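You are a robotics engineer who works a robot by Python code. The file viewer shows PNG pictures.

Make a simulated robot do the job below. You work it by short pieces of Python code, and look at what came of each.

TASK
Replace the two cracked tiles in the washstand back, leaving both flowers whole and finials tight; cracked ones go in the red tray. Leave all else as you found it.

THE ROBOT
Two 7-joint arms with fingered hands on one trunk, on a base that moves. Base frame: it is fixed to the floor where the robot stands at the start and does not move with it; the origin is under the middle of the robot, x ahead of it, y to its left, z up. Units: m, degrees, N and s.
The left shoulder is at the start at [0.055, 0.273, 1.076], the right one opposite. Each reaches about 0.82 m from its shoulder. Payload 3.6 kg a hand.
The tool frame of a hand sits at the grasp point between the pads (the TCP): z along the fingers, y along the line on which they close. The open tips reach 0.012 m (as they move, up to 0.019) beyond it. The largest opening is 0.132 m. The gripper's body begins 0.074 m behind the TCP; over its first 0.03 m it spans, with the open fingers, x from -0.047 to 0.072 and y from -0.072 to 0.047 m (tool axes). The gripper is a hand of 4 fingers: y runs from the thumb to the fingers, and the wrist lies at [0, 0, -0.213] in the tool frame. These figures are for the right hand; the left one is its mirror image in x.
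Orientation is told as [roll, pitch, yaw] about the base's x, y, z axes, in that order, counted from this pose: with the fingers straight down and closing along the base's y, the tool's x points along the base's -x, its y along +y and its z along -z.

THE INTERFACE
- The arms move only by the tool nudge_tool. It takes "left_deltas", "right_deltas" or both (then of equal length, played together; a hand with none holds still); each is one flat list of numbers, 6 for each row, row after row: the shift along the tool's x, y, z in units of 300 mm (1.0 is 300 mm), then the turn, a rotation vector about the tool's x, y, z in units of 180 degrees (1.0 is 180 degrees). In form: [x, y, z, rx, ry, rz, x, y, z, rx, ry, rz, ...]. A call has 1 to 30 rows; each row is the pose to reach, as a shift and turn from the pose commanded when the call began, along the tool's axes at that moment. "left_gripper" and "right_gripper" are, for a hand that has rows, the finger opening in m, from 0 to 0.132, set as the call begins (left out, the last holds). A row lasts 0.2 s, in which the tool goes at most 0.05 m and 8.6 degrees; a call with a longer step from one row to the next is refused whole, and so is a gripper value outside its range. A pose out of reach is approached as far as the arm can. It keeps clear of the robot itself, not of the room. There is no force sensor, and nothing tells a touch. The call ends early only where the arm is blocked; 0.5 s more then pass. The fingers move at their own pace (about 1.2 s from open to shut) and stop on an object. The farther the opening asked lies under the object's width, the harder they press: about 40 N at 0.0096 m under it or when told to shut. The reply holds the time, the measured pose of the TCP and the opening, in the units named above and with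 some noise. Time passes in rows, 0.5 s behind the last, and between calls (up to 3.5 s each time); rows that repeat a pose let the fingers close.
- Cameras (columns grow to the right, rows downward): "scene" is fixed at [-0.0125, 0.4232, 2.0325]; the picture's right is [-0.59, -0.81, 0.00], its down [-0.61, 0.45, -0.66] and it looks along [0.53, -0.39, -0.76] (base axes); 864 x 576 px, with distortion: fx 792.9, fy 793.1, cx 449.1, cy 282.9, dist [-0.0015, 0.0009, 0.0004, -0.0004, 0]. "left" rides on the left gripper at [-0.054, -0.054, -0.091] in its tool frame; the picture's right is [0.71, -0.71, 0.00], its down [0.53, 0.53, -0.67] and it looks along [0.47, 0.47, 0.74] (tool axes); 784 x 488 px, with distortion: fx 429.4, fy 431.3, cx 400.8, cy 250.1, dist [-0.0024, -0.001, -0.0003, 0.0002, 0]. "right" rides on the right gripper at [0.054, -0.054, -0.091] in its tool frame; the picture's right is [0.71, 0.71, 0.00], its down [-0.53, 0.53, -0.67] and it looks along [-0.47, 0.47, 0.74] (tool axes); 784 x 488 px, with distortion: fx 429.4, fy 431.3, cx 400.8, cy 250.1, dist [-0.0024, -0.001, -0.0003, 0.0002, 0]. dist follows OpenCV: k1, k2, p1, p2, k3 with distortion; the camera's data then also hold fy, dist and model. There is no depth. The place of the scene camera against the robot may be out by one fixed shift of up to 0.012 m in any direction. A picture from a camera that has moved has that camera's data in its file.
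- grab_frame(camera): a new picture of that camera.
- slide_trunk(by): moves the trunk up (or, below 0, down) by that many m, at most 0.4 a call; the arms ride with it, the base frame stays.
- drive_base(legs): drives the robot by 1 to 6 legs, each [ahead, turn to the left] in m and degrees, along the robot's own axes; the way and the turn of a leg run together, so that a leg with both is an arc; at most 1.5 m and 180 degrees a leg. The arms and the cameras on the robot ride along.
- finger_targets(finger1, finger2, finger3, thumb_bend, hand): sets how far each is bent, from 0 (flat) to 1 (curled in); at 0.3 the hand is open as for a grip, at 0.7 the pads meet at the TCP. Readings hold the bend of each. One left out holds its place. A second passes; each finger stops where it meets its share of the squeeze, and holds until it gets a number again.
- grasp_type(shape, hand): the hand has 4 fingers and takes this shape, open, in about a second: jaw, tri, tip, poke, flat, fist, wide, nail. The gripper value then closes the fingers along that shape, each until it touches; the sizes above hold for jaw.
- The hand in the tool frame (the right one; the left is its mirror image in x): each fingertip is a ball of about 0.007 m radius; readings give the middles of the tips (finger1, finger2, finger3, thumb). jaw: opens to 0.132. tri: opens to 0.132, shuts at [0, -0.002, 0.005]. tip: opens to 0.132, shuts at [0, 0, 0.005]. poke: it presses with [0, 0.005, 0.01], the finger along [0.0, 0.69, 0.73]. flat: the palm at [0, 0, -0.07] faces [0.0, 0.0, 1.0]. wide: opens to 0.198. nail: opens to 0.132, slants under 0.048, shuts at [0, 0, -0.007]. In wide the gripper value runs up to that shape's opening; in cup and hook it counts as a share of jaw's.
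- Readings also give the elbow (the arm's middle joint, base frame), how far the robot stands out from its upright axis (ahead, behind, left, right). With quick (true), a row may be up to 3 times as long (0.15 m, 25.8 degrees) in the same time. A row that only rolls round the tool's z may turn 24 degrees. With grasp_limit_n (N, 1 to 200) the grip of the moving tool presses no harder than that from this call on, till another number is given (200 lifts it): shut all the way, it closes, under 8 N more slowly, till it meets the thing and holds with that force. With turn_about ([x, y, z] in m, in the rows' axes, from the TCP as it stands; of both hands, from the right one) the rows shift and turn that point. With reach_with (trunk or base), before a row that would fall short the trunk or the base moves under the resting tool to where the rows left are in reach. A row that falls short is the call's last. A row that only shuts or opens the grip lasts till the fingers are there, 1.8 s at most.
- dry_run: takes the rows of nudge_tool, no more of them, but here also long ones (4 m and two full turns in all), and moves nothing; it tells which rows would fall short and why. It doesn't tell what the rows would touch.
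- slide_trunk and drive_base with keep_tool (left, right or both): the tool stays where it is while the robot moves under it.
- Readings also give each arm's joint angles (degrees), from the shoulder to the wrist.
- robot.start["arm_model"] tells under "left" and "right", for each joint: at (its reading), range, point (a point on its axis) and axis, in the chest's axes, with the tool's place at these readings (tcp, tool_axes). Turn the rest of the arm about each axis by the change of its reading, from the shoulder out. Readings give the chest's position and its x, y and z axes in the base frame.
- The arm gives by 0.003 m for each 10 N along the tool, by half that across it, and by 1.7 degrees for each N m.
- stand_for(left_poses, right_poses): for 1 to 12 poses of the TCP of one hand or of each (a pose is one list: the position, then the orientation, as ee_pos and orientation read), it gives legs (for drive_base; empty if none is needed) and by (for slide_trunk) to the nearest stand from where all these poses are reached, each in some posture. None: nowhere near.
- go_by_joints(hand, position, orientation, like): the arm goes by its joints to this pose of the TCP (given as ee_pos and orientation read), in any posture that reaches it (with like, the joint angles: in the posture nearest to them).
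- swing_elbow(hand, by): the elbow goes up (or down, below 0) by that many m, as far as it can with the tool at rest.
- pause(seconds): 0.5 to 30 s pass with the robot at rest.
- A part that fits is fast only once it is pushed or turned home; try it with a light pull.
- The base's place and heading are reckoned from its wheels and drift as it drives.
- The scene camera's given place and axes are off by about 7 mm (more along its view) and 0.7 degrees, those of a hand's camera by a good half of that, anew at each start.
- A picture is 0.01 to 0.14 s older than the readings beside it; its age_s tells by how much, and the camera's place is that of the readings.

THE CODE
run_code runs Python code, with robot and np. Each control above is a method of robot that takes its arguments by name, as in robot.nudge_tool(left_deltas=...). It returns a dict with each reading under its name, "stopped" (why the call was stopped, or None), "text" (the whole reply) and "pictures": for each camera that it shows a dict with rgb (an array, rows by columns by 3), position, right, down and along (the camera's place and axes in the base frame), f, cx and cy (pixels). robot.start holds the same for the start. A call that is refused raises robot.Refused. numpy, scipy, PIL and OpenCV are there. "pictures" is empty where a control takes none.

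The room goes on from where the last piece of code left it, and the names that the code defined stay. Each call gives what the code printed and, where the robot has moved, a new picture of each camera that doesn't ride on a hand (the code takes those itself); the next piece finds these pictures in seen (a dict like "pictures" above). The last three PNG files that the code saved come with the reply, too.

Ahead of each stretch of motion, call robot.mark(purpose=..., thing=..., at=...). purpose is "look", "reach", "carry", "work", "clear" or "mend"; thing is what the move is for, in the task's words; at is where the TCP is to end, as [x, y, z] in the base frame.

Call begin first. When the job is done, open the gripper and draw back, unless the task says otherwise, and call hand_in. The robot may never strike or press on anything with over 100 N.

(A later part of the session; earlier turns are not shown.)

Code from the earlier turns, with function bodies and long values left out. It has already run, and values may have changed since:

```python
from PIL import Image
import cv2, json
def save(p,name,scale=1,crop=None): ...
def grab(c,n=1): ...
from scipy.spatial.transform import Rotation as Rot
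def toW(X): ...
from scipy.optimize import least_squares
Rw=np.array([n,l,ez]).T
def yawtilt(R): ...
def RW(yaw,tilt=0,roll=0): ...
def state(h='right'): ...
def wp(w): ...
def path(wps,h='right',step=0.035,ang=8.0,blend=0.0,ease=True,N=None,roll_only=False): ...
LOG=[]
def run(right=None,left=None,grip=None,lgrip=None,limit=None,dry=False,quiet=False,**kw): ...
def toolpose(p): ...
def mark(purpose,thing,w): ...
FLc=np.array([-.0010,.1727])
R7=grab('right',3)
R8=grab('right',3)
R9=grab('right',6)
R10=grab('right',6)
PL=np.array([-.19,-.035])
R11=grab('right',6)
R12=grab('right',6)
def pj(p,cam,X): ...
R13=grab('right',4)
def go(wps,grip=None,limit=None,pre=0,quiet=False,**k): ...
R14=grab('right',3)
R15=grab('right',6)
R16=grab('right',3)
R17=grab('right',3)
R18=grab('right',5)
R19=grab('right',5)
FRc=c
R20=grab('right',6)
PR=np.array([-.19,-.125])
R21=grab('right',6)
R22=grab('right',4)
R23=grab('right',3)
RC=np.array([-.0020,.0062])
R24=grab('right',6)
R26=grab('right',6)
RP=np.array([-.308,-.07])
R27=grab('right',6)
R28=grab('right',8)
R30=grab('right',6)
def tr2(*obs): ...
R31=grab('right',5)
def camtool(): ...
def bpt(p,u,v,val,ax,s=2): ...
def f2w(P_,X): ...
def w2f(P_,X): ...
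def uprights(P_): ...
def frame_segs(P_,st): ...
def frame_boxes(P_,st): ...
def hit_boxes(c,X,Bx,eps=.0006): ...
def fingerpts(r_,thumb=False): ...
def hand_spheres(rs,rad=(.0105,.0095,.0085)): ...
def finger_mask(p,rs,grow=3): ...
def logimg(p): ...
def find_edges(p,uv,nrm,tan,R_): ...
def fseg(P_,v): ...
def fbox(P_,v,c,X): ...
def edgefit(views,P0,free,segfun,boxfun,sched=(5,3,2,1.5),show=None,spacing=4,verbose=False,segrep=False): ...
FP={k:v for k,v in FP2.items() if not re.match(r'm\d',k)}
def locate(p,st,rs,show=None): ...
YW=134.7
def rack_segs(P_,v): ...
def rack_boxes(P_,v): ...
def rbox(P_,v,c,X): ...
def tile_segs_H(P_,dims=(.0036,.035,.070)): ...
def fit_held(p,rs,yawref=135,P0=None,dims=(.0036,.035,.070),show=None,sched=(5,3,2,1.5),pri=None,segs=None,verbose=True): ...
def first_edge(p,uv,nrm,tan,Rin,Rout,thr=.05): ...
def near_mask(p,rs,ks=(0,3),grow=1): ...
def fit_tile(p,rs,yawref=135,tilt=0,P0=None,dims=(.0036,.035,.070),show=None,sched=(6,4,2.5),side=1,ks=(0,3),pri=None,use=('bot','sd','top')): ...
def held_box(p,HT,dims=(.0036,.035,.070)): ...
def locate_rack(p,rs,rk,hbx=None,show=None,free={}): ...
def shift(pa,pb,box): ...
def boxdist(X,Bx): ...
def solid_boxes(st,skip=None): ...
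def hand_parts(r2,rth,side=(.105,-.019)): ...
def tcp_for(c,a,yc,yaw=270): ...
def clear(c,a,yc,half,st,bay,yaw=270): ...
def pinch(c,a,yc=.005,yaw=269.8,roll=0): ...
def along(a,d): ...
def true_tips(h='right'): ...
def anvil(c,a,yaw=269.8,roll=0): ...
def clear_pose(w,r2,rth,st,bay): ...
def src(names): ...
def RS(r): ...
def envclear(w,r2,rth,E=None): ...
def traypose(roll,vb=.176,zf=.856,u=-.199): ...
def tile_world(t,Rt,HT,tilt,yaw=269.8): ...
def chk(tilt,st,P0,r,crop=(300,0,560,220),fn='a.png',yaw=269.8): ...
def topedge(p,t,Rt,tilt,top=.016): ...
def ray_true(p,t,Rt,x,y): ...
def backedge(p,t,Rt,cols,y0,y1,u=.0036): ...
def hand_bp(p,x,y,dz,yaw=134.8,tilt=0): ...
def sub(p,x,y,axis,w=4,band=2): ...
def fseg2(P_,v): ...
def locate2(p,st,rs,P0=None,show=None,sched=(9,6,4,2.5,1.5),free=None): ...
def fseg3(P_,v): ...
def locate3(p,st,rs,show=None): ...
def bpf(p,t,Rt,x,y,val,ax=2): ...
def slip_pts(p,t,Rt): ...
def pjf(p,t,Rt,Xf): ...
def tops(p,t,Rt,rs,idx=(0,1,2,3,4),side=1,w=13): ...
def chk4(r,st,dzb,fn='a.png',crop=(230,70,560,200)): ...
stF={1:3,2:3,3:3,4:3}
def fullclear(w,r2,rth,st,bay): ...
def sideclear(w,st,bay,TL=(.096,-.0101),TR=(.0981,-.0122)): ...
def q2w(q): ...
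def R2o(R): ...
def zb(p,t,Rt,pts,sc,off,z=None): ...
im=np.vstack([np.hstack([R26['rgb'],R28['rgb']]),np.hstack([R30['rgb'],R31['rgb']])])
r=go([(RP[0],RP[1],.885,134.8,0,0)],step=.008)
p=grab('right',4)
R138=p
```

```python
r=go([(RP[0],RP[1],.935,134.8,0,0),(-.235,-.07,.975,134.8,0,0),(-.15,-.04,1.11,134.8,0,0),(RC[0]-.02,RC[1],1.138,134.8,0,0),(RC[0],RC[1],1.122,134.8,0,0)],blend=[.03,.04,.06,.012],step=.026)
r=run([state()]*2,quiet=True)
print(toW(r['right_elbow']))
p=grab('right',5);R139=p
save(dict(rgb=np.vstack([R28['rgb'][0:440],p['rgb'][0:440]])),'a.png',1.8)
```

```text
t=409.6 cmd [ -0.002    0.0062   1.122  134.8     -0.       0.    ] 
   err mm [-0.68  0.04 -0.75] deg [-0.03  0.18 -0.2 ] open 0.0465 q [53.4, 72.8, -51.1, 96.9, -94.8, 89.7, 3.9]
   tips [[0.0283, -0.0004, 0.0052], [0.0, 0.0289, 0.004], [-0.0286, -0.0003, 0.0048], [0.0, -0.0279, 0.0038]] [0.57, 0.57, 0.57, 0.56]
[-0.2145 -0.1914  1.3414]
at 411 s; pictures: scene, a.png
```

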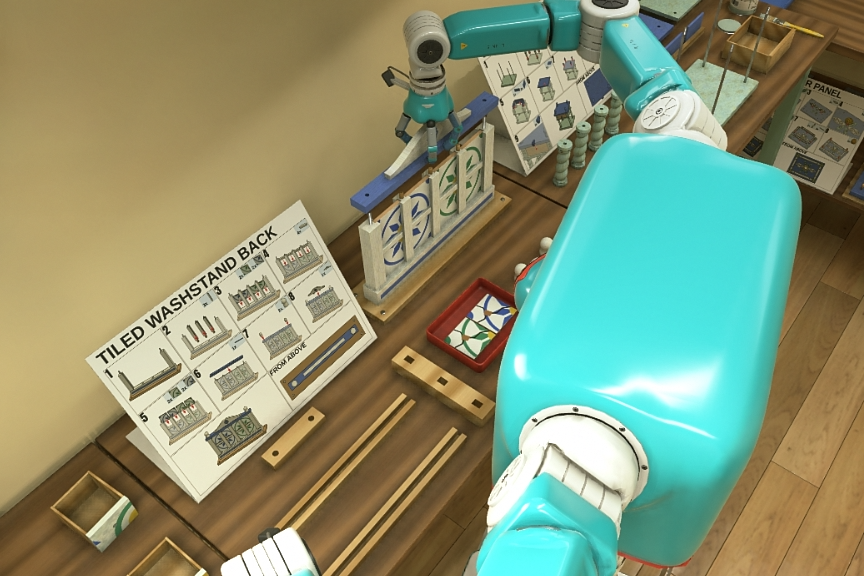

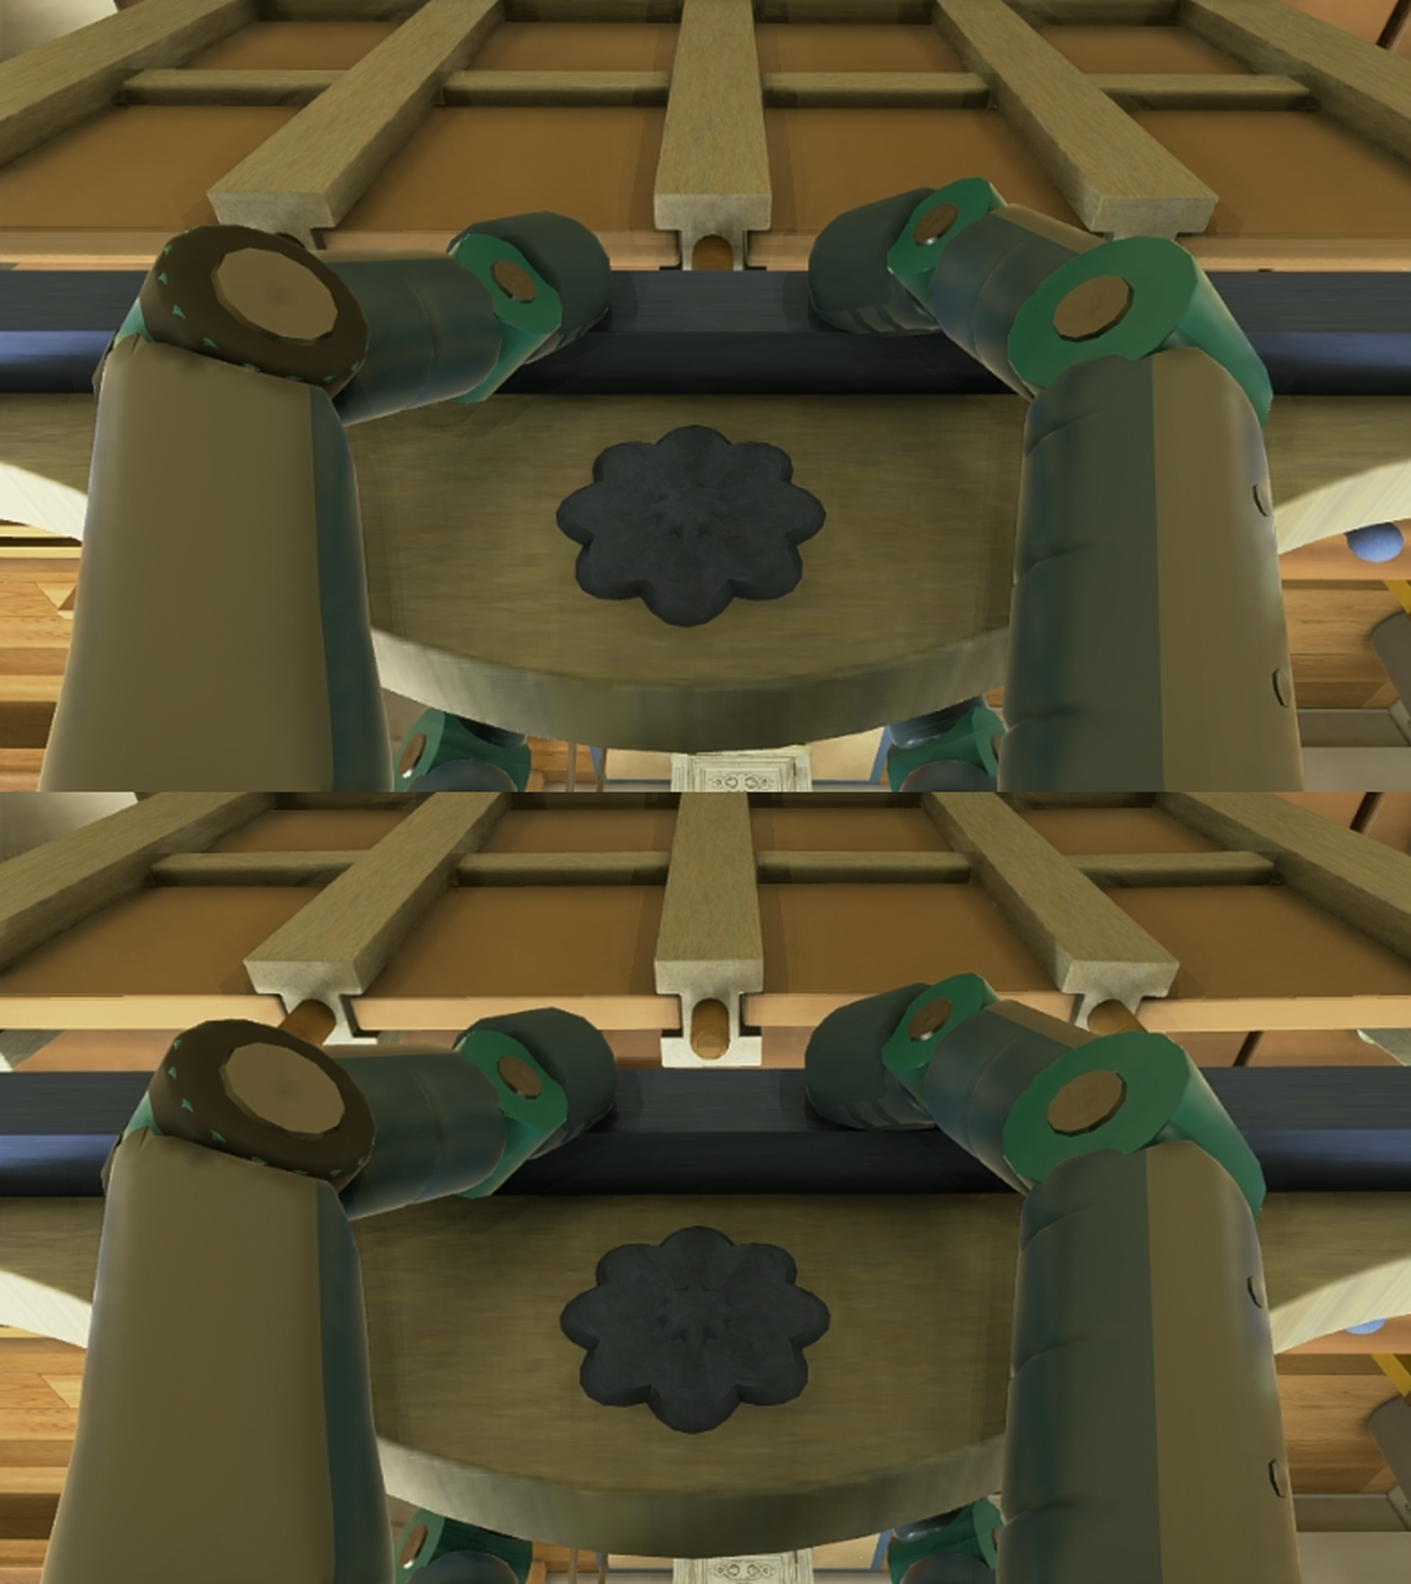

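```python
from scipy import ndimage as ndi
def gimg(p): return ndi.gaussian_filter(np.log(p['rgb'].astype(float)+8),(.7,.7,0))
def prof(G,q,nr,tn,ds): 
    return np.mean([np.stack([ndi.map_coordinates(G[...,c],[q[1]+ds*nr[1]+k*tn[1],q[0]+ds*nr[0]+k*tn[0]],order=1) for c in range(3)],1) for k in (-1,0,1)],0)
def pick(G,q,nr,w,sig=None):
    tn=np.array([nr[1],-nr[0]]);ds=np.arange(-w,w+.01,.25);d=np.gradient(prof(G,q,nr,tn,ds),axis=0)*4
    m=np.linalg.norm(d,axis=1) if sig is None else d@sig
    i=int(np.clip(np.argmax(m),3,len(m)-4));c=np.polyfit(ds[i-3:i+4]-ds[i],m[i-3:i+4],2)
    o=ds[i]+np.clip(-c[1]/(2*c[0]),-.5,.5) if c[0]<0 else ds[i]
    return q+o*nr,d[i]/np.linalg.norm(d[i]),m[i]
G0=gimg(R28);Rh0=RW(135,0);cc,MM=camtool();camH=(Rh0@cc,Rh0@MM)
def backH(q,u):
    p=R28;xx=(q[0]-p['cx'])/p['f'];yy=(q[1]-p['cy'])/p['fy'];k=p['dist'];r2=xx*xx+yy*yy;f=1+k[0]*r2+k[1]*r2*r2
    d=camH[1]@np.array([xx/f,yy/f,1]);return camH[0]+d*(u-camH[0][0])/d[0]
FE=[];dn_=np.array([0,1.])
def addline(nm,xs,yf,u,w=3):
    for x in xs:
        q,sg,m=pick(G0,np.array([x,yf(x)]),dn_,w);FE.append((nm,q,dn_,sg,backH(q,u)))
addline('bot',np.r_[18:70:4,345:372:4,430:445:4,705:780:4],lambda x:150.5,.016)
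addline('top',np.r_[5:55:4,345:445:4,712:780:4],lambda x:184,.016)
addline('base',np.r_[5:45:4,300:555:6,715:780:4],lambda x:218.5,.005)
cr=np.array([384,291.])
for a in np.radians(np.arange(0,360,6)):
    dr=np.array([np.cos(a),np.sin(a)]);q0=cr+dr*np.array([68,52]);nr=dr/np.array([68,52]);nr/=np.linalg.norm(nr)
    q,sg,m=pick(G0,q0,nr,9)
    gy,gx=[ndi.map_coordinates(g_,[[q[1]],[q[0]]],order=1)[0] for g_ in np.gradient(ndi.gaussian_filter(G0[...,0],.8))];n2=np.array([gx,gy])/np.hypot(gx,gy)
    q,sg,m=pick(G0,q,n2,2);FE.append(('ros',q,n2,sg,backH(q,.006)))
addline('wingL',np.r_[4:42:3],lambda x:257+x*.37,.005,4);addline('wingR',np.r_[714:781:3],lambda x:257+(781-x)*.37,.005,4)
addline('arcF',np.r_[300:492:6],lambda x:417-((x-392)/95.)**2*12,-.005,4)
im=cv2.resize(R28['rgb'],None,fx=2,fy=2)
for f_ in FE: cv2.circle(im,(int(f_[1][0]*2+.5),int(f_[1][1]*2+.5)),2,(255,0,0),-1)
Image.fromarray(im[240:880]).save('a.png')
for nm_ in ('bot','top','base'): X=np.array([f_[4] for f_ in FE if f_[0]==nm_]);print(nm_,X[:,2].mean().round(4),np.polyfit(X[:,1],X[:,2],1).round(4),X[:,1].min().round(3),X[:,1].max().round(3))
def railfit(p,use=None,pri=(.002,.002,.002,.02,.02,.02),verbose=True):
    G=gimg(p);x=np.zeros(6);F_=[f_ for f_ in FE if use is None or f_[0] in use];X0=np.array([f_[4] for f_ in F_]);N_=np.array([f_[2] for f_ in F_])
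    prj=lambda x:pj(p,camH,Rot.from_rotvec(x[3:]).apply(X0)+x[:3])
    for w in (9,5,2.5,2):
        uv=prj(x);Q=np.array([pick(G,uv[i],f_[2],w,f_[3])[0] for i,f_ in enumerate(F_)])
        e=lambda x:((prj(x)-Q)*N_).sum(1)
        s=least_squares(lambda x:np.r_[np.sign(e(x))*np.sqrt(2*(np.sqrt(1+(e(x)/.25)**2)-1))*.7,x/np.array(pri)],x,x_scale=1e-3);x=s.x
    sd=np.sqrt(np.diag(np.linalg.inv(s.jac.T@s.jac)));E=e(x)
    if verbose: print('shift mm',(x[:3]*1e3).round(2),'rot deg',np.degrees(x[3:]).round(2),'sd',(sd[:3]*1e3).round(2),np.degrees(sd[3:]).round(2),{k:(round(float(np.median(E[[f_[0]==k for f_ in F_]])),2),round(float(np.median(np.abs(E[[f_[0]==k for f_ in F_]]))),2)) for k in dict.fromkeys(f_[0] for f_ in F_)})
    return x
for p_ in (R26,R27,R30,R138,R139): x_=railfit(p_)
```

```text
bot -0.0152 [ 0.003  -0.0151] -0.103 0.101
top 0.0011 [0.0023 0.0011] -0.092 0.093
base 0.0004 [0.0011 0.0004] -0.099 0.1
shift mm [-0.03  0.06 -0.02] rot deg [ 0.    0.12 -0.02] sd [0.02 0.03 0.04] [0.04 0.05 0.03] {'bot': (-0.0, 0.05), 'top': (-0.09, 0.09), 'base': (0.03, 0.08), 'ros': (-0.05, 0.08), 'wingL': (0.14, 0.14), 'wingR': (-0.05, 0.18), 'arcF': (-0.15, 0.21)}
shift mm [0.03 0.04 0.06] rot deg [ 0.01  0.17 -0.02] sd [0.02 0.03 0.04] [0.04 0.05 0.03] {'bot': (-0.03, 0.14), 'top': (-0.08, 0.13), 'base': (0.01, 0.07), 'ros': (0.0, 0.06), 'wingL': (0.11, 0.11), 'wingR': (-0.02, 0.13), 'arcF': (-0.03, 0.14)}
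shift mm [ 0.11 -0.17  0.16] rot deg [ 0.01 -0.2  -0.09] sd [0.03 0.04 0.04] [0.07 0.07 0.05] {'bot': (0.61, 1.16), 'top': (0.31, 0.49), 'base': (-0.75, 0.75), 'ros': (0.11, 0.19), 'wingL': (1.37, 1.37), 'wingR': (1.48, 1.48), 'arcF': (0.03, 0.13)}
code187:10: RuntimeWarning: invalid value encountered in divide
  return q+o*nr,d[i]/np.linalg.norm(d[i]),m[i]
shift mm [-0.66  0.06  1.49] rot deg [ 0.77  1.43 -0.18] sd [0.04 0.04 0.06] [0.08 0.1  0.06] {'bot': (-1.15, 1.15), 'top': (0.62, 0.99), 'base': (0.3, 0.42), 'ros': (-0.17, 0.66), 'wingL': (1.39, 1.39), 'wingR': (1.12, 1.15), 'arcF': (-0.09, 0.35)}
shift mm [-0.57 -0.31  0.99] rot deg [ 0.54 -0.67  0.01] sd [0.02 0.03 0.04] [0.05 0.06 0.04] {'bot': (0.29, 0.31), 'top': (0.09, 0.14), 'base': (-0.23, 0.23), 'ros': (-0.05, 0.09), 'wingL': (-0.62, 0.62), 'wingR': (-0.17, 0.32), 'arcF': (0.16, 0.18)}
at 411 s; pictures: a.png
```

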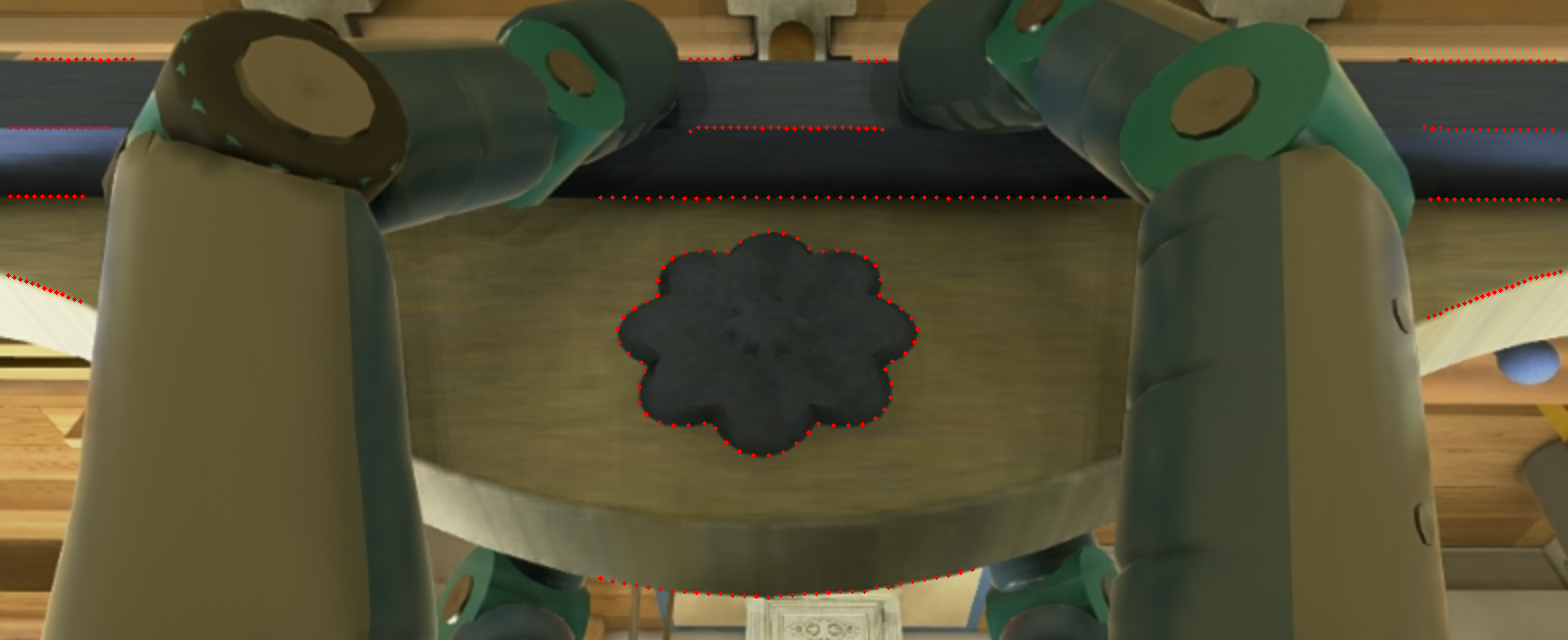

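```python
rsR=RS(r)
stOn=dict(stF,railon=1,rail=0)
def locR(p,dz):
    st=dict(stF,rail=dz)
    if dz<.02: st['railon']=1
    v=dict(p=p,st=st,rs=rsR);P_,dn=edgefit([v],FP,{},fseg,fbox,sched=(4,2.5,1.5))
    t,Rt=toolpose(p);t=toW(t)+dn[0,:3];Rt=Rot.from_rotvec(dn[0,3:]).as_matrix()@Rw.T@Rt;y,ln=yawtilt(Rt)
    print('tcp frame',w2f(FP,t).round(4),'yaw %.2f tilt %.2f roll %.2f'%(y,-ln[1],ln[0]),'true-cmd',((t-state()[:3])*1e3).round(1));return t,Rt
def H2F(t,Rt,x,X): return w2f(FP,t+(Rot.from_rotvec(x[3:]).apply(X)+x[:3])@Rh0@Rt.T)
ROS=np.array([f_[4] for f_ in FE if f_[0]=='ros']);rosc=np.array([.006,(ROS[:,1].max()+ROS[:,1].min())/2,ROS[:,2].mean()]);print(rosc)
BOT=np.array([f_[4] for f_ in FE if f_[0]=='bot']);cb=np.polyfit(BOT[:,1],BOT[:,2],1)
KP=np.array([rosc,[.016,.1,np.polyval(cb,.1)],[.016,-.1,np.polyval(cb,-.1)]])
refs=[]
for p_,dz in ((R26,0),(R27,.01),(R28,.036)):
    t_,R_=locR(p_,dz);x_=railfit(p_,verbose=False);print(H2F(t_,R_,x_,KP).round(4).tolist());refs.append((t_,R_,x_))
t,Rt=locR(R139,.05);x=railfit(R139,verbose=False);print(H2F(t,Rt,x,KP).round(4).tolist())
```

```text
[0.006  0.002  0.0254]
tcp frame [-0.     -0.0011  1.0716] yaw 135.07 tilt 0.16 roll 0.12 true-cmd [ -0.7  -1.1 -50.4]
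[[0.0059, 0.0009, 1.097], [0.0157, 0.099, 1.057], [0.0163, -0.101, 1.056]]
tcp frame [-0.0002 -0.0011  1.0821] yaw 134.96 tilt 0.12 roll 0.01 true-cmd [ -0.8  -1.1 -39.9]
[[0.0059, 0.0009, 1.1076], [0.0157, 0.099, 1.0674], [0.016, -0.101, 1.0667]]
tcp frame [-0.0003 -0.0003  1.1064] yaw 135.01 tilt 0.03 roll 0.05 true-cmd [ -1.   -0.3 -15.6]
[[0.0057, 0.0017, 1.1318], [0.0155, 0.0998, 1.0918], [0.0158, -0.1002, 1.0909]]
tcp frame [ 0.0006 -0.0007  1.1215] yaw 134.77 tilt 0.18 roll -0.09 true-cmd [-0.1 -0.7 -0.5]
[[0.0056, 0.0007, 1.148], [0.0164, 0.0991, 1.1087], [0.0161, -0.1009, 1.1065]]
at 411 s; pictures: none, as the robot has not moved
```

```python
KP2=np.array([[0,.166,-.015],[0,-.166,-.015],[0,0,-.015]])
HOLE=H2F(*refs[0],KP2);print(HOLE.round(4))
def railchk(n_=4,dz=.03):
    p=grab('right',n_);t,Rt=locR(p,dz);x=railfit(p);D=H2F(t,Rt,x,KP2)-HOLE
    print('holes vs seated, mm: left',(D[0]*1e3).round(1),'right',(D[1]*1e3).round(1));return p,D,x
w=wp((RC[0]-.0001,RC[1],1.102,135.06,-.4,-.34))
r=run(path([w],step=.008)+[w],quiet=True)
R140,D,x=railchk()
```

```text
[[-0.0005  0.165   1.057 ]
 [ 0.0005 -0.167   1.0563]
 [-0.     -0.001   1.0566]]
tcp frame [ 0.0001 -0.0008  1.1008] yaw 135.25 tilt -0.32 roll -0.49 true-cmd [-0.5 -0.8 -1.2]
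shift mm [-0.53 -0.29  1.04] rot deg [ 0.55 -0.48 -0.01] sd [0.02 0.03 0.04] [0.05 0.06 0.04] {'bot': (0.12, 0.31), 'top': (0.16, 0.26), 'base': (-0.19, 0.19), 'ros': (-0.07, 0.08), 'wingL': (-0.27, 0.27), 'wingR': (-0.07, 0.34), 'arcF': (0.18, 0.2)}
holes vs seated, mm: left [-1.  -0.1 30.1] right [ 0.1 -0.1 30.4]
at 412 s; pictures: scene
```

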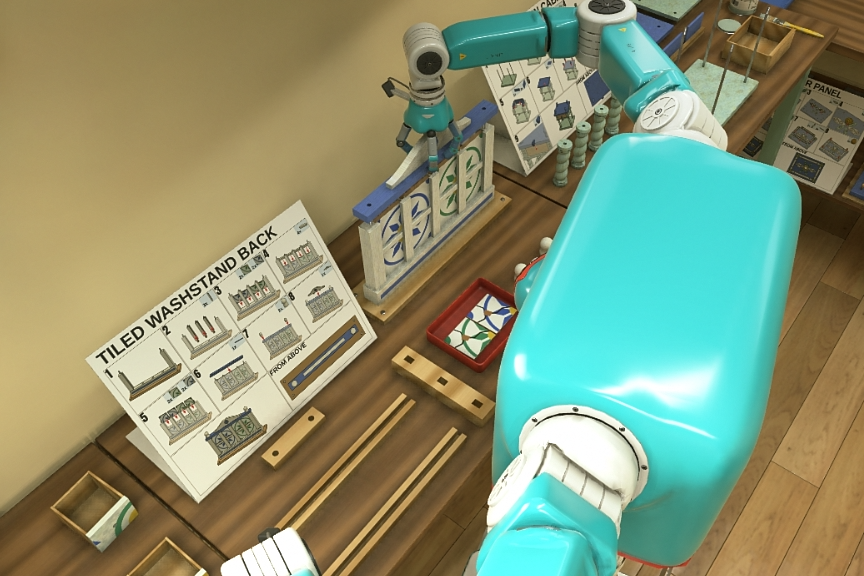

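```python
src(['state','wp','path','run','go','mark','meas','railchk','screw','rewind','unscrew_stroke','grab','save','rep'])
print(state())
```

```text
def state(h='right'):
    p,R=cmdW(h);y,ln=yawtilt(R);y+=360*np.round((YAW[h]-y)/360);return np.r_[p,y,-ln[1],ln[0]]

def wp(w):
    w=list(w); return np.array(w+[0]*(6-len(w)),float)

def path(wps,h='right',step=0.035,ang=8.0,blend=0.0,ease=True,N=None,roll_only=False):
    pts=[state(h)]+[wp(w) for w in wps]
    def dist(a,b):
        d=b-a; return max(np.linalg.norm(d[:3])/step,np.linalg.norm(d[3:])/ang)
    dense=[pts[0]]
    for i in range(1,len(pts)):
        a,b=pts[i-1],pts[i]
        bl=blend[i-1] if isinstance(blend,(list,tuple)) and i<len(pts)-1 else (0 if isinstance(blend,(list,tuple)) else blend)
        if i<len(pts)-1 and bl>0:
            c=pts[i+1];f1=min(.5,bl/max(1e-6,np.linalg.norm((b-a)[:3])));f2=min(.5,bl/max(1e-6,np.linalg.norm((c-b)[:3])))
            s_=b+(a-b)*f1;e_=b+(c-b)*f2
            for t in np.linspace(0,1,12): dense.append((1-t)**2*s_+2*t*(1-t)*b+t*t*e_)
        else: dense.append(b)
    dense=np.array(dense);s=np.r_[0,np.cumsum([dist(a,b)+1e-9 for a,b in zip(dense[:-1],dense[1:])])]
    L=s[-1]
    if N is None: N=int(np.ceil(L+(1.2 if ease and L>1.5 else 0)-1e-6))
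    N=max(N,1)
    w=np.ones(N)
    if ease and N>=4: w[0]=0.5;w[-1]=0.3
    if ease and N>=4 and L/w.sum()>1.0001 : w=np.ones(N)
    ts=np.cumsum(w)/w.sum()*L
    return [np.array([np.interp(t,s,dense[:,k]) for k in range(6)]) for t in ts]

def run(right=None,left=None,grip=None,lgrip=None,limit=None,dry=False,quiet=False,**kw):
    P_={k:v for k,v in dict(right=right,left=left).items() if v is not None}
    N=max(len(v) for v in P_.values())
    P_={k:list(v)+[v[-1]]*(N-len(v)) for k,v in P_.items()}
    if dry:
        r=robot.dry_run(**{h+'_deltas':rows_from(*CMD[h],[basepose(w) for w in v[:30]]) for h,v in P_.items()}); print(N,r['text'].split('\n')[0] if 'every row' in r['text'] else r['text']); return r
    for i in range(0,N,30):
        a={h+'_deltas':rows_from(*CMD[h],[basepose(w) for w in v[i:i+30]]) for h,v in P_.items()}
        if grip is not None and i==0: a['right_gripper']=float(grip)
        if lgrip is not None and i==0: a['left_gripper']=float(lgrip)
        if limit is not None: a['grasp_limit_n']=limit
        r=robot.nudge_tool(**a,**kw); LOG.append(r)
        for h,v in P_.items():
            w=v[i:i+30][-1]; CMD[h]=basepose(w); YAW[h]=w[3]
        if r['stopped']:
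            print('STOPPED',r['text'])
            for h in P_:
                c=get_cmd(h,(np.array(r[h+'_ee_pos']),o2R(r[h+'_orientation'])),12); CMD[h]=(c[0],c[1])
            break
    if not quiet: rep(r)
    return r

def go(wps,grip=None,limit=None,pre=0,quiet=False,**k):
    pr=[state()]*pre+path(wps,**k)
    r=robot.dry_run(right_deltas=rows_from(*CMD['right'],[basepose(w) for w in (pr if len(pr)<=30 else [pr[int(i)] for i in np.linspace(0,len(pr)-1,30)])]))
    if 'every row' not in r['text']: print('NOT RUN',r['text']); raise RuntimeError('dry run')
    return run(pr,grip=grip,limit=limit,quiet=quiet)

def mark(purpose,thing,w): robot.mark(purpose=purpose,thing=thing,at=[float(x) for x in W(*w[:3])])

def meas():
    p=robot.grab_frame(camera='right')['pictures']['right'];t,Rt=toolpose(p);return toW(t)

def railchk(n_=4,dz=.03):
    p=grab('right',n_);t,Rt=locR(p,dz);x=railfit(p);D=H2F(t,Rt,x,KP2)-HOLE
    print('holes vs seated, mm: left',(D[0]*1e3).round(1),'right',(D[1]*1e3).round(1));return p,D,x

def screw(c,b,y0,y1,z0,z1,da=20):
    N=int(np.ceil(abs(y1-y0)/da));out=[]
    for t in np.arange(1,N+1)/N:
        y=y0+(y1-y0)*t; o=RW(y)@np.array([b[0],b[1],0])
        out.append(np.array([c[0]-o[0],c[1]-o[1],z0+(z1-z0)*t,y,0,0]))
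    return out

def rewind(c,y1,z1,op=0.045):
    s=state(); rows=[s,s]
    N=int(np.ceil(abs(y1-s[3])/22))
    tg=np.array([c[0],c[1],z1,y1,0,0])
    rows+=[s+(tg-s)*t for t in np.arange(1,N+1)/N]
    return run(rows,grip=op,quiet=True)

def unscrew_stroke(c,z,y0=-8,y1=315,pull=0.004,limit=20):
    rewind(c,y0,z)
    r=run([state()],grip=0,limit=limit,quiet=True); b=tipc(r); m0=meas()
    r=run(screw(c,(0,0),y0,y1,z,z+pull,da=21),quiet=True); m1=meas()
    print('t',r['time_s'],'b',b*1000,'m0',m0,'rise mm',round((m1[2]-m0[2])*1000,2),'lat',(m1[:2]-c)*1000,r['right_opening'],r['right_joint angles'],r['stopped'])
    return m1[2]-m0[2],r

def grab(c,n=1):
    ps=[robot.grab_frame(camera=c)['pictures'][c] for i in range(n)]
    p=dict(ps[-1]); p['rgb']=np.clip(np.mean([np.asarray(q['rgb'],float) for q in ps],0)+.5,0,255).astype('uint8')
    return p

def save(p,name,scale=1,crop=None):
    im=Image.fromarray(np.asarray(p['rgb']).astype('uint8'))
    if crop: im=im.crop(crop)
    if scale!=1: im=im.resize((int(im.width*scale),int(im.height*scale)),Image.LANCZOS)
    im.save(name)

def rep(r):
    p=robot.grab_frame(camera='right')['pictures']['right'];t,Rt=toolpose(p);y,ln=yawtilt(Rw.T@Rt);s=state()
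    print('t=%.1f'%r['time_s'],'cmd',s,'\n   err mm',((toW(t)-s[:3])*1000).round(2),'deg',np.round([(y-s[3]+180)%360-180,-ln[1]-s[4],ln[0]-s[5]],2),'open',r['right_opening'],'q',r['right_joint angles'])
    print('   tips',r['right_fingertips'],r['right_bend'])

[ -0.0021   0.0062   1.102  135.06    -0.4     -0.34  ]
at 412 s; pictures: none, as the robot has not moved
```

```python
mark('work','top rail',(-.0017,.0063,1.071))
s=state()
r=run([wp((-.0017,.0063,1.1005,134.87,-.4,-.34)),wp((-.0017,.0063,1.098,134.87,-.4,-.34)),wp((-.0017,.0063,1.096,134.87,-.4,-.34)),wp((-.0017,.0063,1.094,134.87,-.4,-.34))])
p,D,x=railchk(4,.022);print(x);save(p,'R141.png',1.5)
```

```text
t=413.3 cmd [ -0.0017   0.0063   1.094  134.87    -0.4     -0.34  ] 
   err mm [-1.19  0.49 -1.44] deg [-0.14 -0.02 -0.27] open 0.0466 q [51.5, 71.1, -52.6, 95.6, -96.9, 87.5, 3.6]
   tips [[0.0283, -0.0004, 0.0052], [0.0, 0.0289, 0.004], [-0.0286, -0.0003, 0.0048], [0.0, -0.0279, 0.0038]] [0.57, 0.57, 0.57, 0.56]
tcp frame [ 0.0002 -0.0008  1.0933] yaw 134.71 tilt -0.33 roll -0.54 true-cmd [-0.8 -0.8 -0.7]
shift mm [-0.53 -0.3   1.03] rot deg [ 0.54 -0.51 -0.02] sd [0.02 0.03 0.04] [0.04 0.06 0.03] {'bot': (0.1, 0.16), 'top': (0.22, 0.27), 'base': (-0.2, 0.21), 'ros': (-0.05, 0.09), 'wingL': (-0.2, 0.2), 'wingR': (-0.19, 0.33), 'arcF': (0.19, 0.24)}
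holes vs seated, mm: left [ 0.7 -0.  22.3] right [-1.3 -0.  23.1]
[-0.0005 -0.0003  0.001   0.0093 -0.0089 -0.0003]
at 413 s; pictures: scene, R141.png
```

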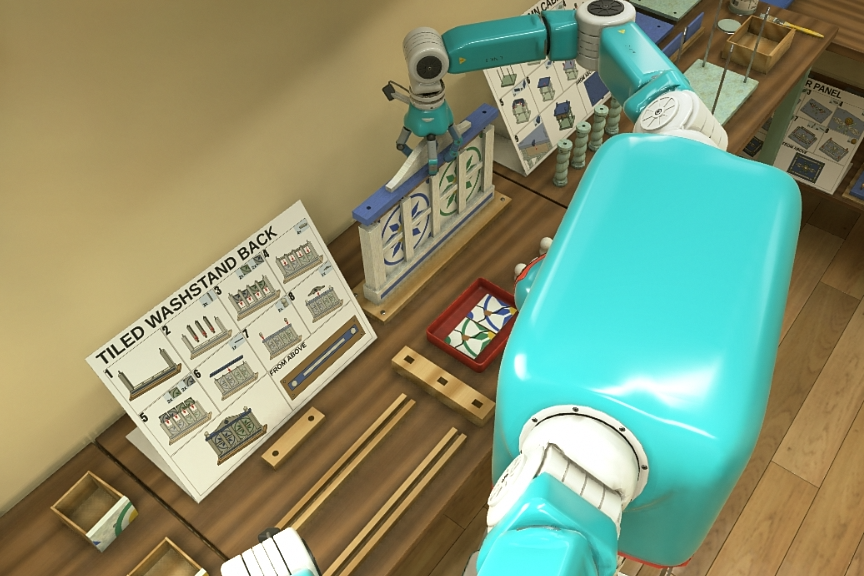

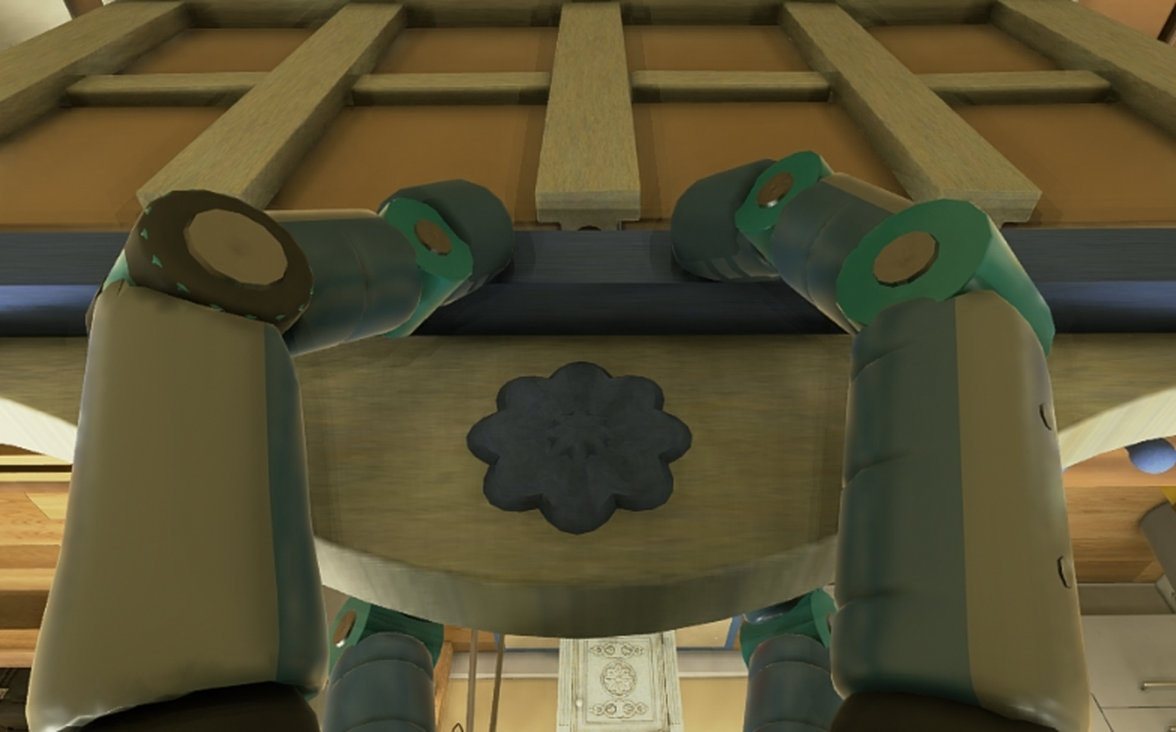

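```python
rows=[wp((-.0015,.0063,z,135.0,-.4,-.25)) for z in (1.091,1.088,1.085,1.083,1.081,1.079)]
r=run(rows)
p,D,x=railchk(4,.008);print(x);save(p,'R142.png',1.5)
```

```text
t=415.0 cmd [ -0.0015   0.0063   1.079  135.      -0.4     -0.25  ] 
   err mm [-2.12  0.2  -1.67] deg [-0.21 -0.07 -0.22] open 0.0466 q [50.2, 70.2, -53.3, 94.9, -98.2, 85.8, 3.4]
   tips [[0.0283, -0.0004, 0.0052], [0.0, 0.0289, 0.004], [-0.0286, -0.0003, 0.0048], [0.0, -0.0279, 0.0038]] [0.57, 0.57, 0.57, 0.56]
tcp frame [ 0.     -0.0015  1.0772] yaw 134.71 tilt -0.32 roll -0.47 true-cmd [-1.1 -1.6 -1.8]
shift mm [-0.51 -0.3   1.02] rot deg [ 0.53 -0.48 -0.06] sd [0.02 0.03 0.04] [0.04 0.05 0.03] {'bot': (0.09, 0.11), 'top': (0.07, 0.21), 'base': (-0.09, 0.16), 'ros': (-0.07, 0.1), 'wingL': (-0.42, 0.42), 'wingR': (-0.18, 0.33), 'arcF': (0.19, 0.25)}
holes vs seated, mm: left [ 0.7 -0.7  6.4] right [-1.6 -0.7  6.7]
[-0.0005 -0.0003  0.001   0.0093 -0.0084 -0.001 ]
at 415 s; pictures: scene, R142.png
```

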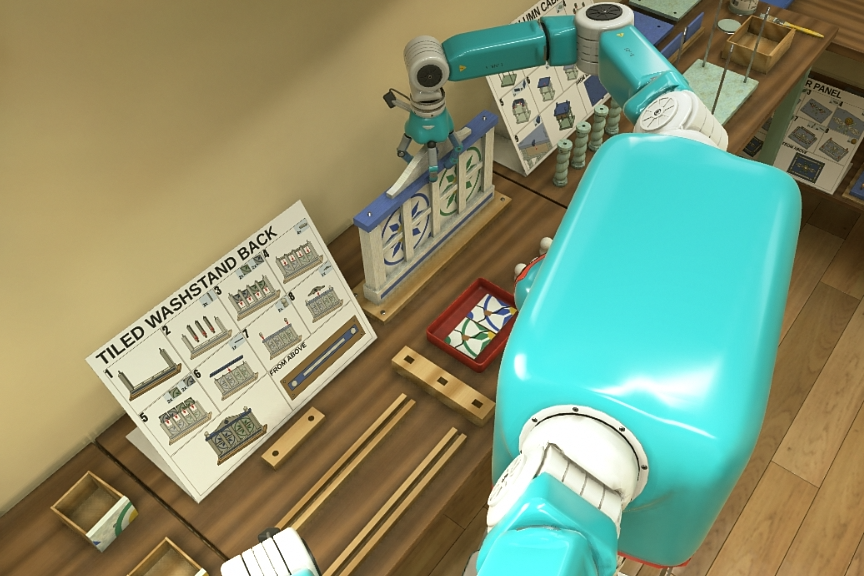

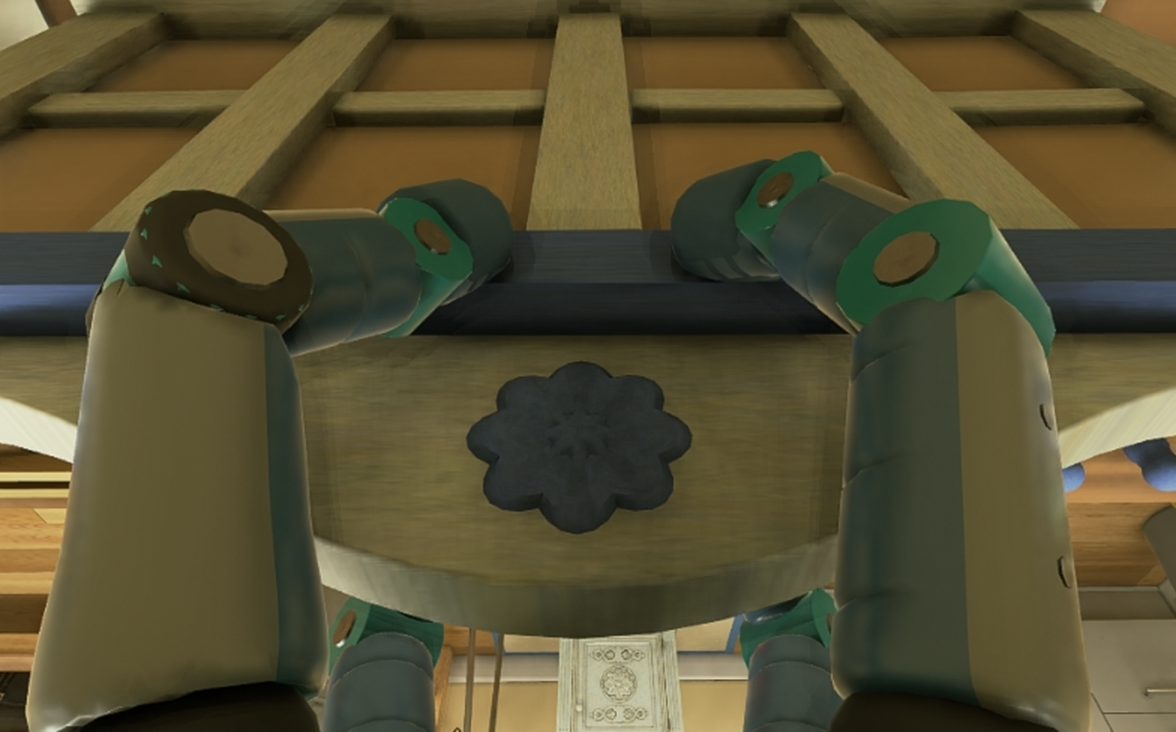

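```python
rows=[wp((-.0012,.0066,z,135.1,-.3,-.15)) for z in (1.076,1.073,1.071,1.069,1.068)]
r=run(rows)
p,D,x=railchk(4,.0);print(x);save(p,'R143.png',1.5)
```

```text
t=416.5 cmd [ -0.0012   0.0066   1.068  135.1     -0.3     -0.15  ] 
   err mm [-0.08 -1.74  0.59] deg [-0.02  0.01 -0.14] open 0.0464 q [49.6, 69.7, -53.5, 94.3, -98.6, 85.0, 2.6]
   tips [[0.0279, 0.0002, 0.0035], [0.0, 0.0289, 0.004], [-0.0286, -0.0003, 0.0048], [0.0, -0.0279, 0.0038]] [0.57, 0.57, 0.57, 0.56]
tcp frame [ 0.0006 -0.0011  1.0701] yaw 135.12 tilt -0.26 roll -0.24 true-cmd [-0.8 -1.5  2.1]
shift mm [-0.43 -0.28  1.04] rot deg [ 0.29 -0.28 -0.04] sd [0.02 0.03 0.04] [0.04 0.06 0.03] {'bot': (0.23, 0.25), 'top': (0.07, 0.3), 'base': (-0.16, 0.18), 'ros': (-0.07, 0.11), 'wingL': (-0.38, 0.38), 'wingR': (-0.02, 0.29), 'arcF': (0.05, 0.17)}
holes vs seated, mm: left [ 0.2 -0.4 -0.7] right [ 0.3 -0.4 -0.3]
[-0.0004 -0.0003  0.001   0.005  -0.0049 -0.0008]
at 417 s; pictures: scene, R143.png
```

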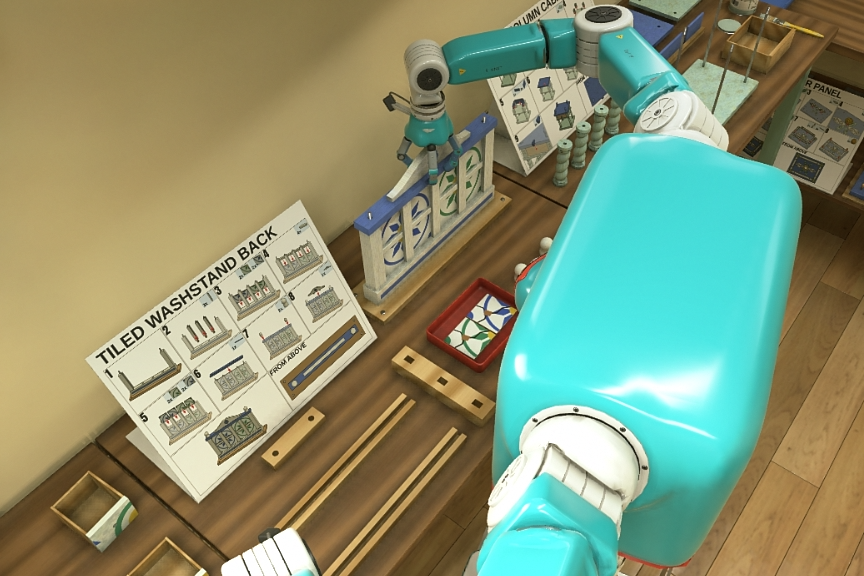

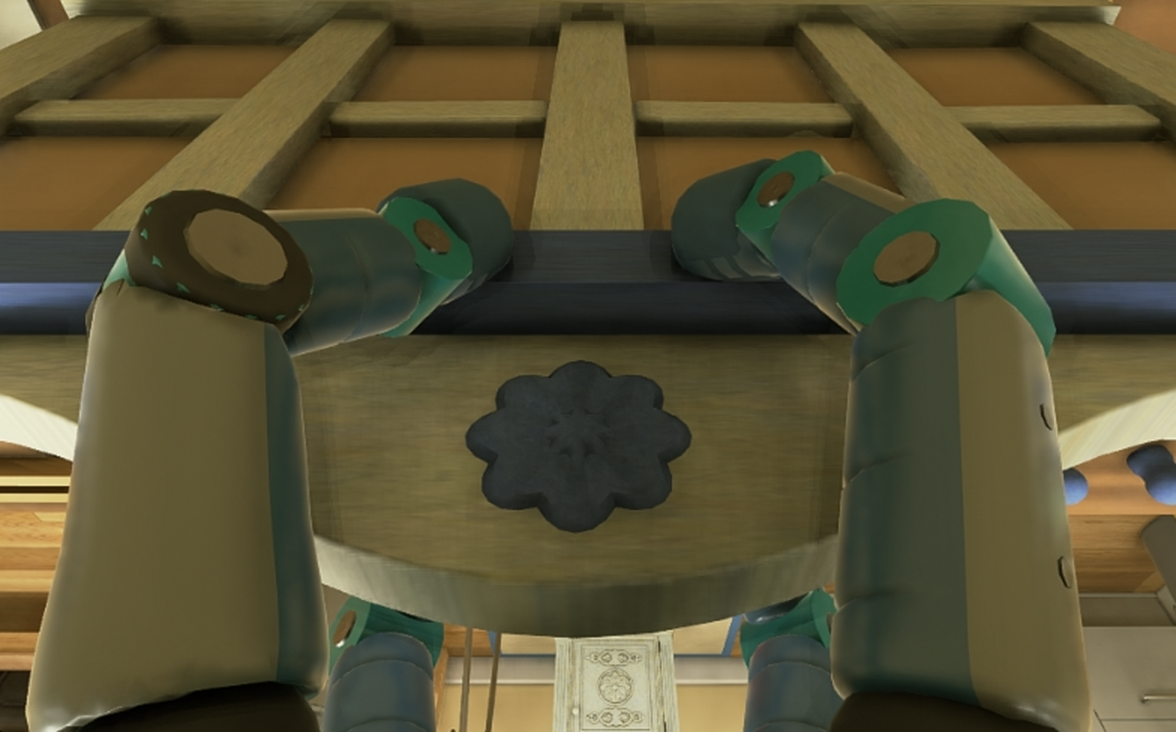

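View R11.png

```text
The path R11.png is not an absolute path, it should start with `/`. Maybe you meant /R11.png?
```

```python
import os
q0=LOG[-1]['right_joint angles']
print(os.listdir('.')[:20], os.listdir('..'))
G=globals()
print([k for k,v in G.items() if isinstance(v,dict) and 'rgb' in v])
print([ (k,len(v)) for k,v in G.items() if isinstance(v,(list,dict)) and len(v)>0 and not k.startswith('_') and isinstance((list(v.values()) if isinstance(v,dict) else v)[0],dict)])
print(FLc,FRc,PL,PR)
```

```text
['now.json', '.link', 'r.png', 'R142.png', '.new', 'a.png', '.mark', 'c.png', 's.png', 'R141.png', '.shown', 'd.png', 'l.png', 'R143.png', 'printed.txt', 'pics', 'b.png'] ['start0']
['S0', 'R0', 'L0', 'p', 'ps', 'R1', 'L1', 'R2', 'R4', 'R5', 'R6', 'S2', 'R7', 'R8', 'R9', 'R10', 'R11', 'R12', 'R13', 'R14', 'R15', 'R16', 'R17', 'R18', 'R19', 'R20', 'R21', 'R22', 'R23', 'R24', 'R25', 'R26', 'R27', 'S3', 'R28', 'S4', 'R29', 'S5', 'R30', 'R31', 'R32', 'R33', 'S6', 'R34', 'R35', 'R36', 'S7', 'R37', 'R38', 'R39', 'R40', 'R41', 'R42', 'R43', 'R44', 'R45', 'R46', 'S8', 'R47', 'R48', 'R49', 'R50', 'R51', 'R52', 'S9', 'R53', 'R60', 'R61', 'R62', 'R63', 'R64', 'R65', 'R66', 'R67', 'R68', 'R69', 'R70', 'R71', 'R72', 'R73', 'R74', 'R75', 'p_', 'R76', 'R77', 'R78', 'R79', 'R80', 'R81', 'R82', 'R83', 'R84', 'R85', 'R86', 'R87', 'R88', 'R89', 'R90', 'R91', 'R92', 'R93', 'R94', 'R95', 'R96', 'R97', 'R98', 'R99', 'R100', 'R101', 'R102', 'R103', 'R104', 'R105', 'R106', 'R107', 'R108', 'R109', 'R110', 'R111', 'R112', 'R113', 'R114', 'R115', 'R116', 'R117', 'R118', 'R119', 'R120', 'R121', 'R122', 'R123', 'R124', 'R125', 'R126', 'R127', 'R128', 'R129', 'R130', 'R131', 'R132', 'R133', 'R134', 'R135', 'R136', 'R137', 'R138', 'R139', 'R140']
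[('seen', 1), ('P', 3), ('AM', 2), ('MD', 2), ('LOG', 199), ('PICS', 18), ('views', 11), ('rv', 6), ('v_', 4)]
[-0.001   0.1727] [-0.0028 -0.1596] [-0.19  -0.035] [-0.19  -0.125]
at 417 s; pictures: none, as the robot has not moved
```

```python
def sheet(ps_,name,cols=3,sc=0.66):
    ims=[Image.fromarray(np.asarray(q['rgb']).astype('uint8')).resize((int(784*sc),int(488*sc)),Image.LANCZOS) for q in ps_]
    w,h=ims[0].size;S_=Image.new('RGB',(w*cols,h*int(np.ceil(len(ims)/cols))))
    for i,im in enumerate(ims): S_.paste(im,(w*(i%cols),h*(i//cols)))
    S_.save(name)
sheet([R7,R8,R9,R10,R11,R12,R13,R14,R15],'a.png');sheet([R16,R17,R18,R19,R20,R21,R22,R23,R24],'b.png')
for k in range(7,25):
    q=G['R%d'%k];t,Rt=toolpose(q);y,ln=yawtilt(Rw.T@Rt);print(k,toW(t).round(4),round(y,1),np.round(ln,2))
```

```text
7 [-0.0025  0.1732  1.1048] -8.0 [0.12 0.07]
8 [-0.0022  0.1729  1.1044] -8.0 [0.22 0.07]
9 [-0.0018  0.1724  1.1053] -44.9 [0.1  0.23]
10 [-0.002   0.1729  1.1119] -45.0 [-0.05  0.29]
11 [-0.0031  0.1726  1.149 ] -45.1 [-0.02  0.22]
12 [-0.1899 -0.0357  0.9026] 135.0 [-0.22 -0.19]
13 [-0.1908 -0.0346  0.8804] 135.1 [-0.19 -0.13]
14 [-0.1906 -0.0363  0.8789] 135.1 [-0.22 -0.08]
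15 [-0.0038 -0.1583  1.1542] -44.8 [0.01 0.  ]
16 [-0.0043 -0.1606  1.1033] -50.0 [0.1  0.17]
17 [-0.0041 -0.1608  1.1031] -49.9 [0.27 0.16]
18 [-0.0015 -0.1592  1.1029] 135.1 [ 0.1  -0.08]
19 [-0.0043 -0.1609  1.1044] -87.7 [ 0.09 -0.07]
20 [-0.0033 -0.1605  1.1118] -87.7 [ 0.13 -0.09]
21 [-0.0037 -0.1597  1.1479] -88.0 [0.1  0.09]
22 [-0.1896 -0.1248  0.8813] 135.0 [ 0.12 -0.17]
23 [-0.1896 -0.1244  0.8808] 135.0 [ 0.15 -0.14]
24 [-0.0034  0.0054  1.1473] 135.1 [ 0.1  -0.01]
at 417 s; pictures: a.png, b.png
```

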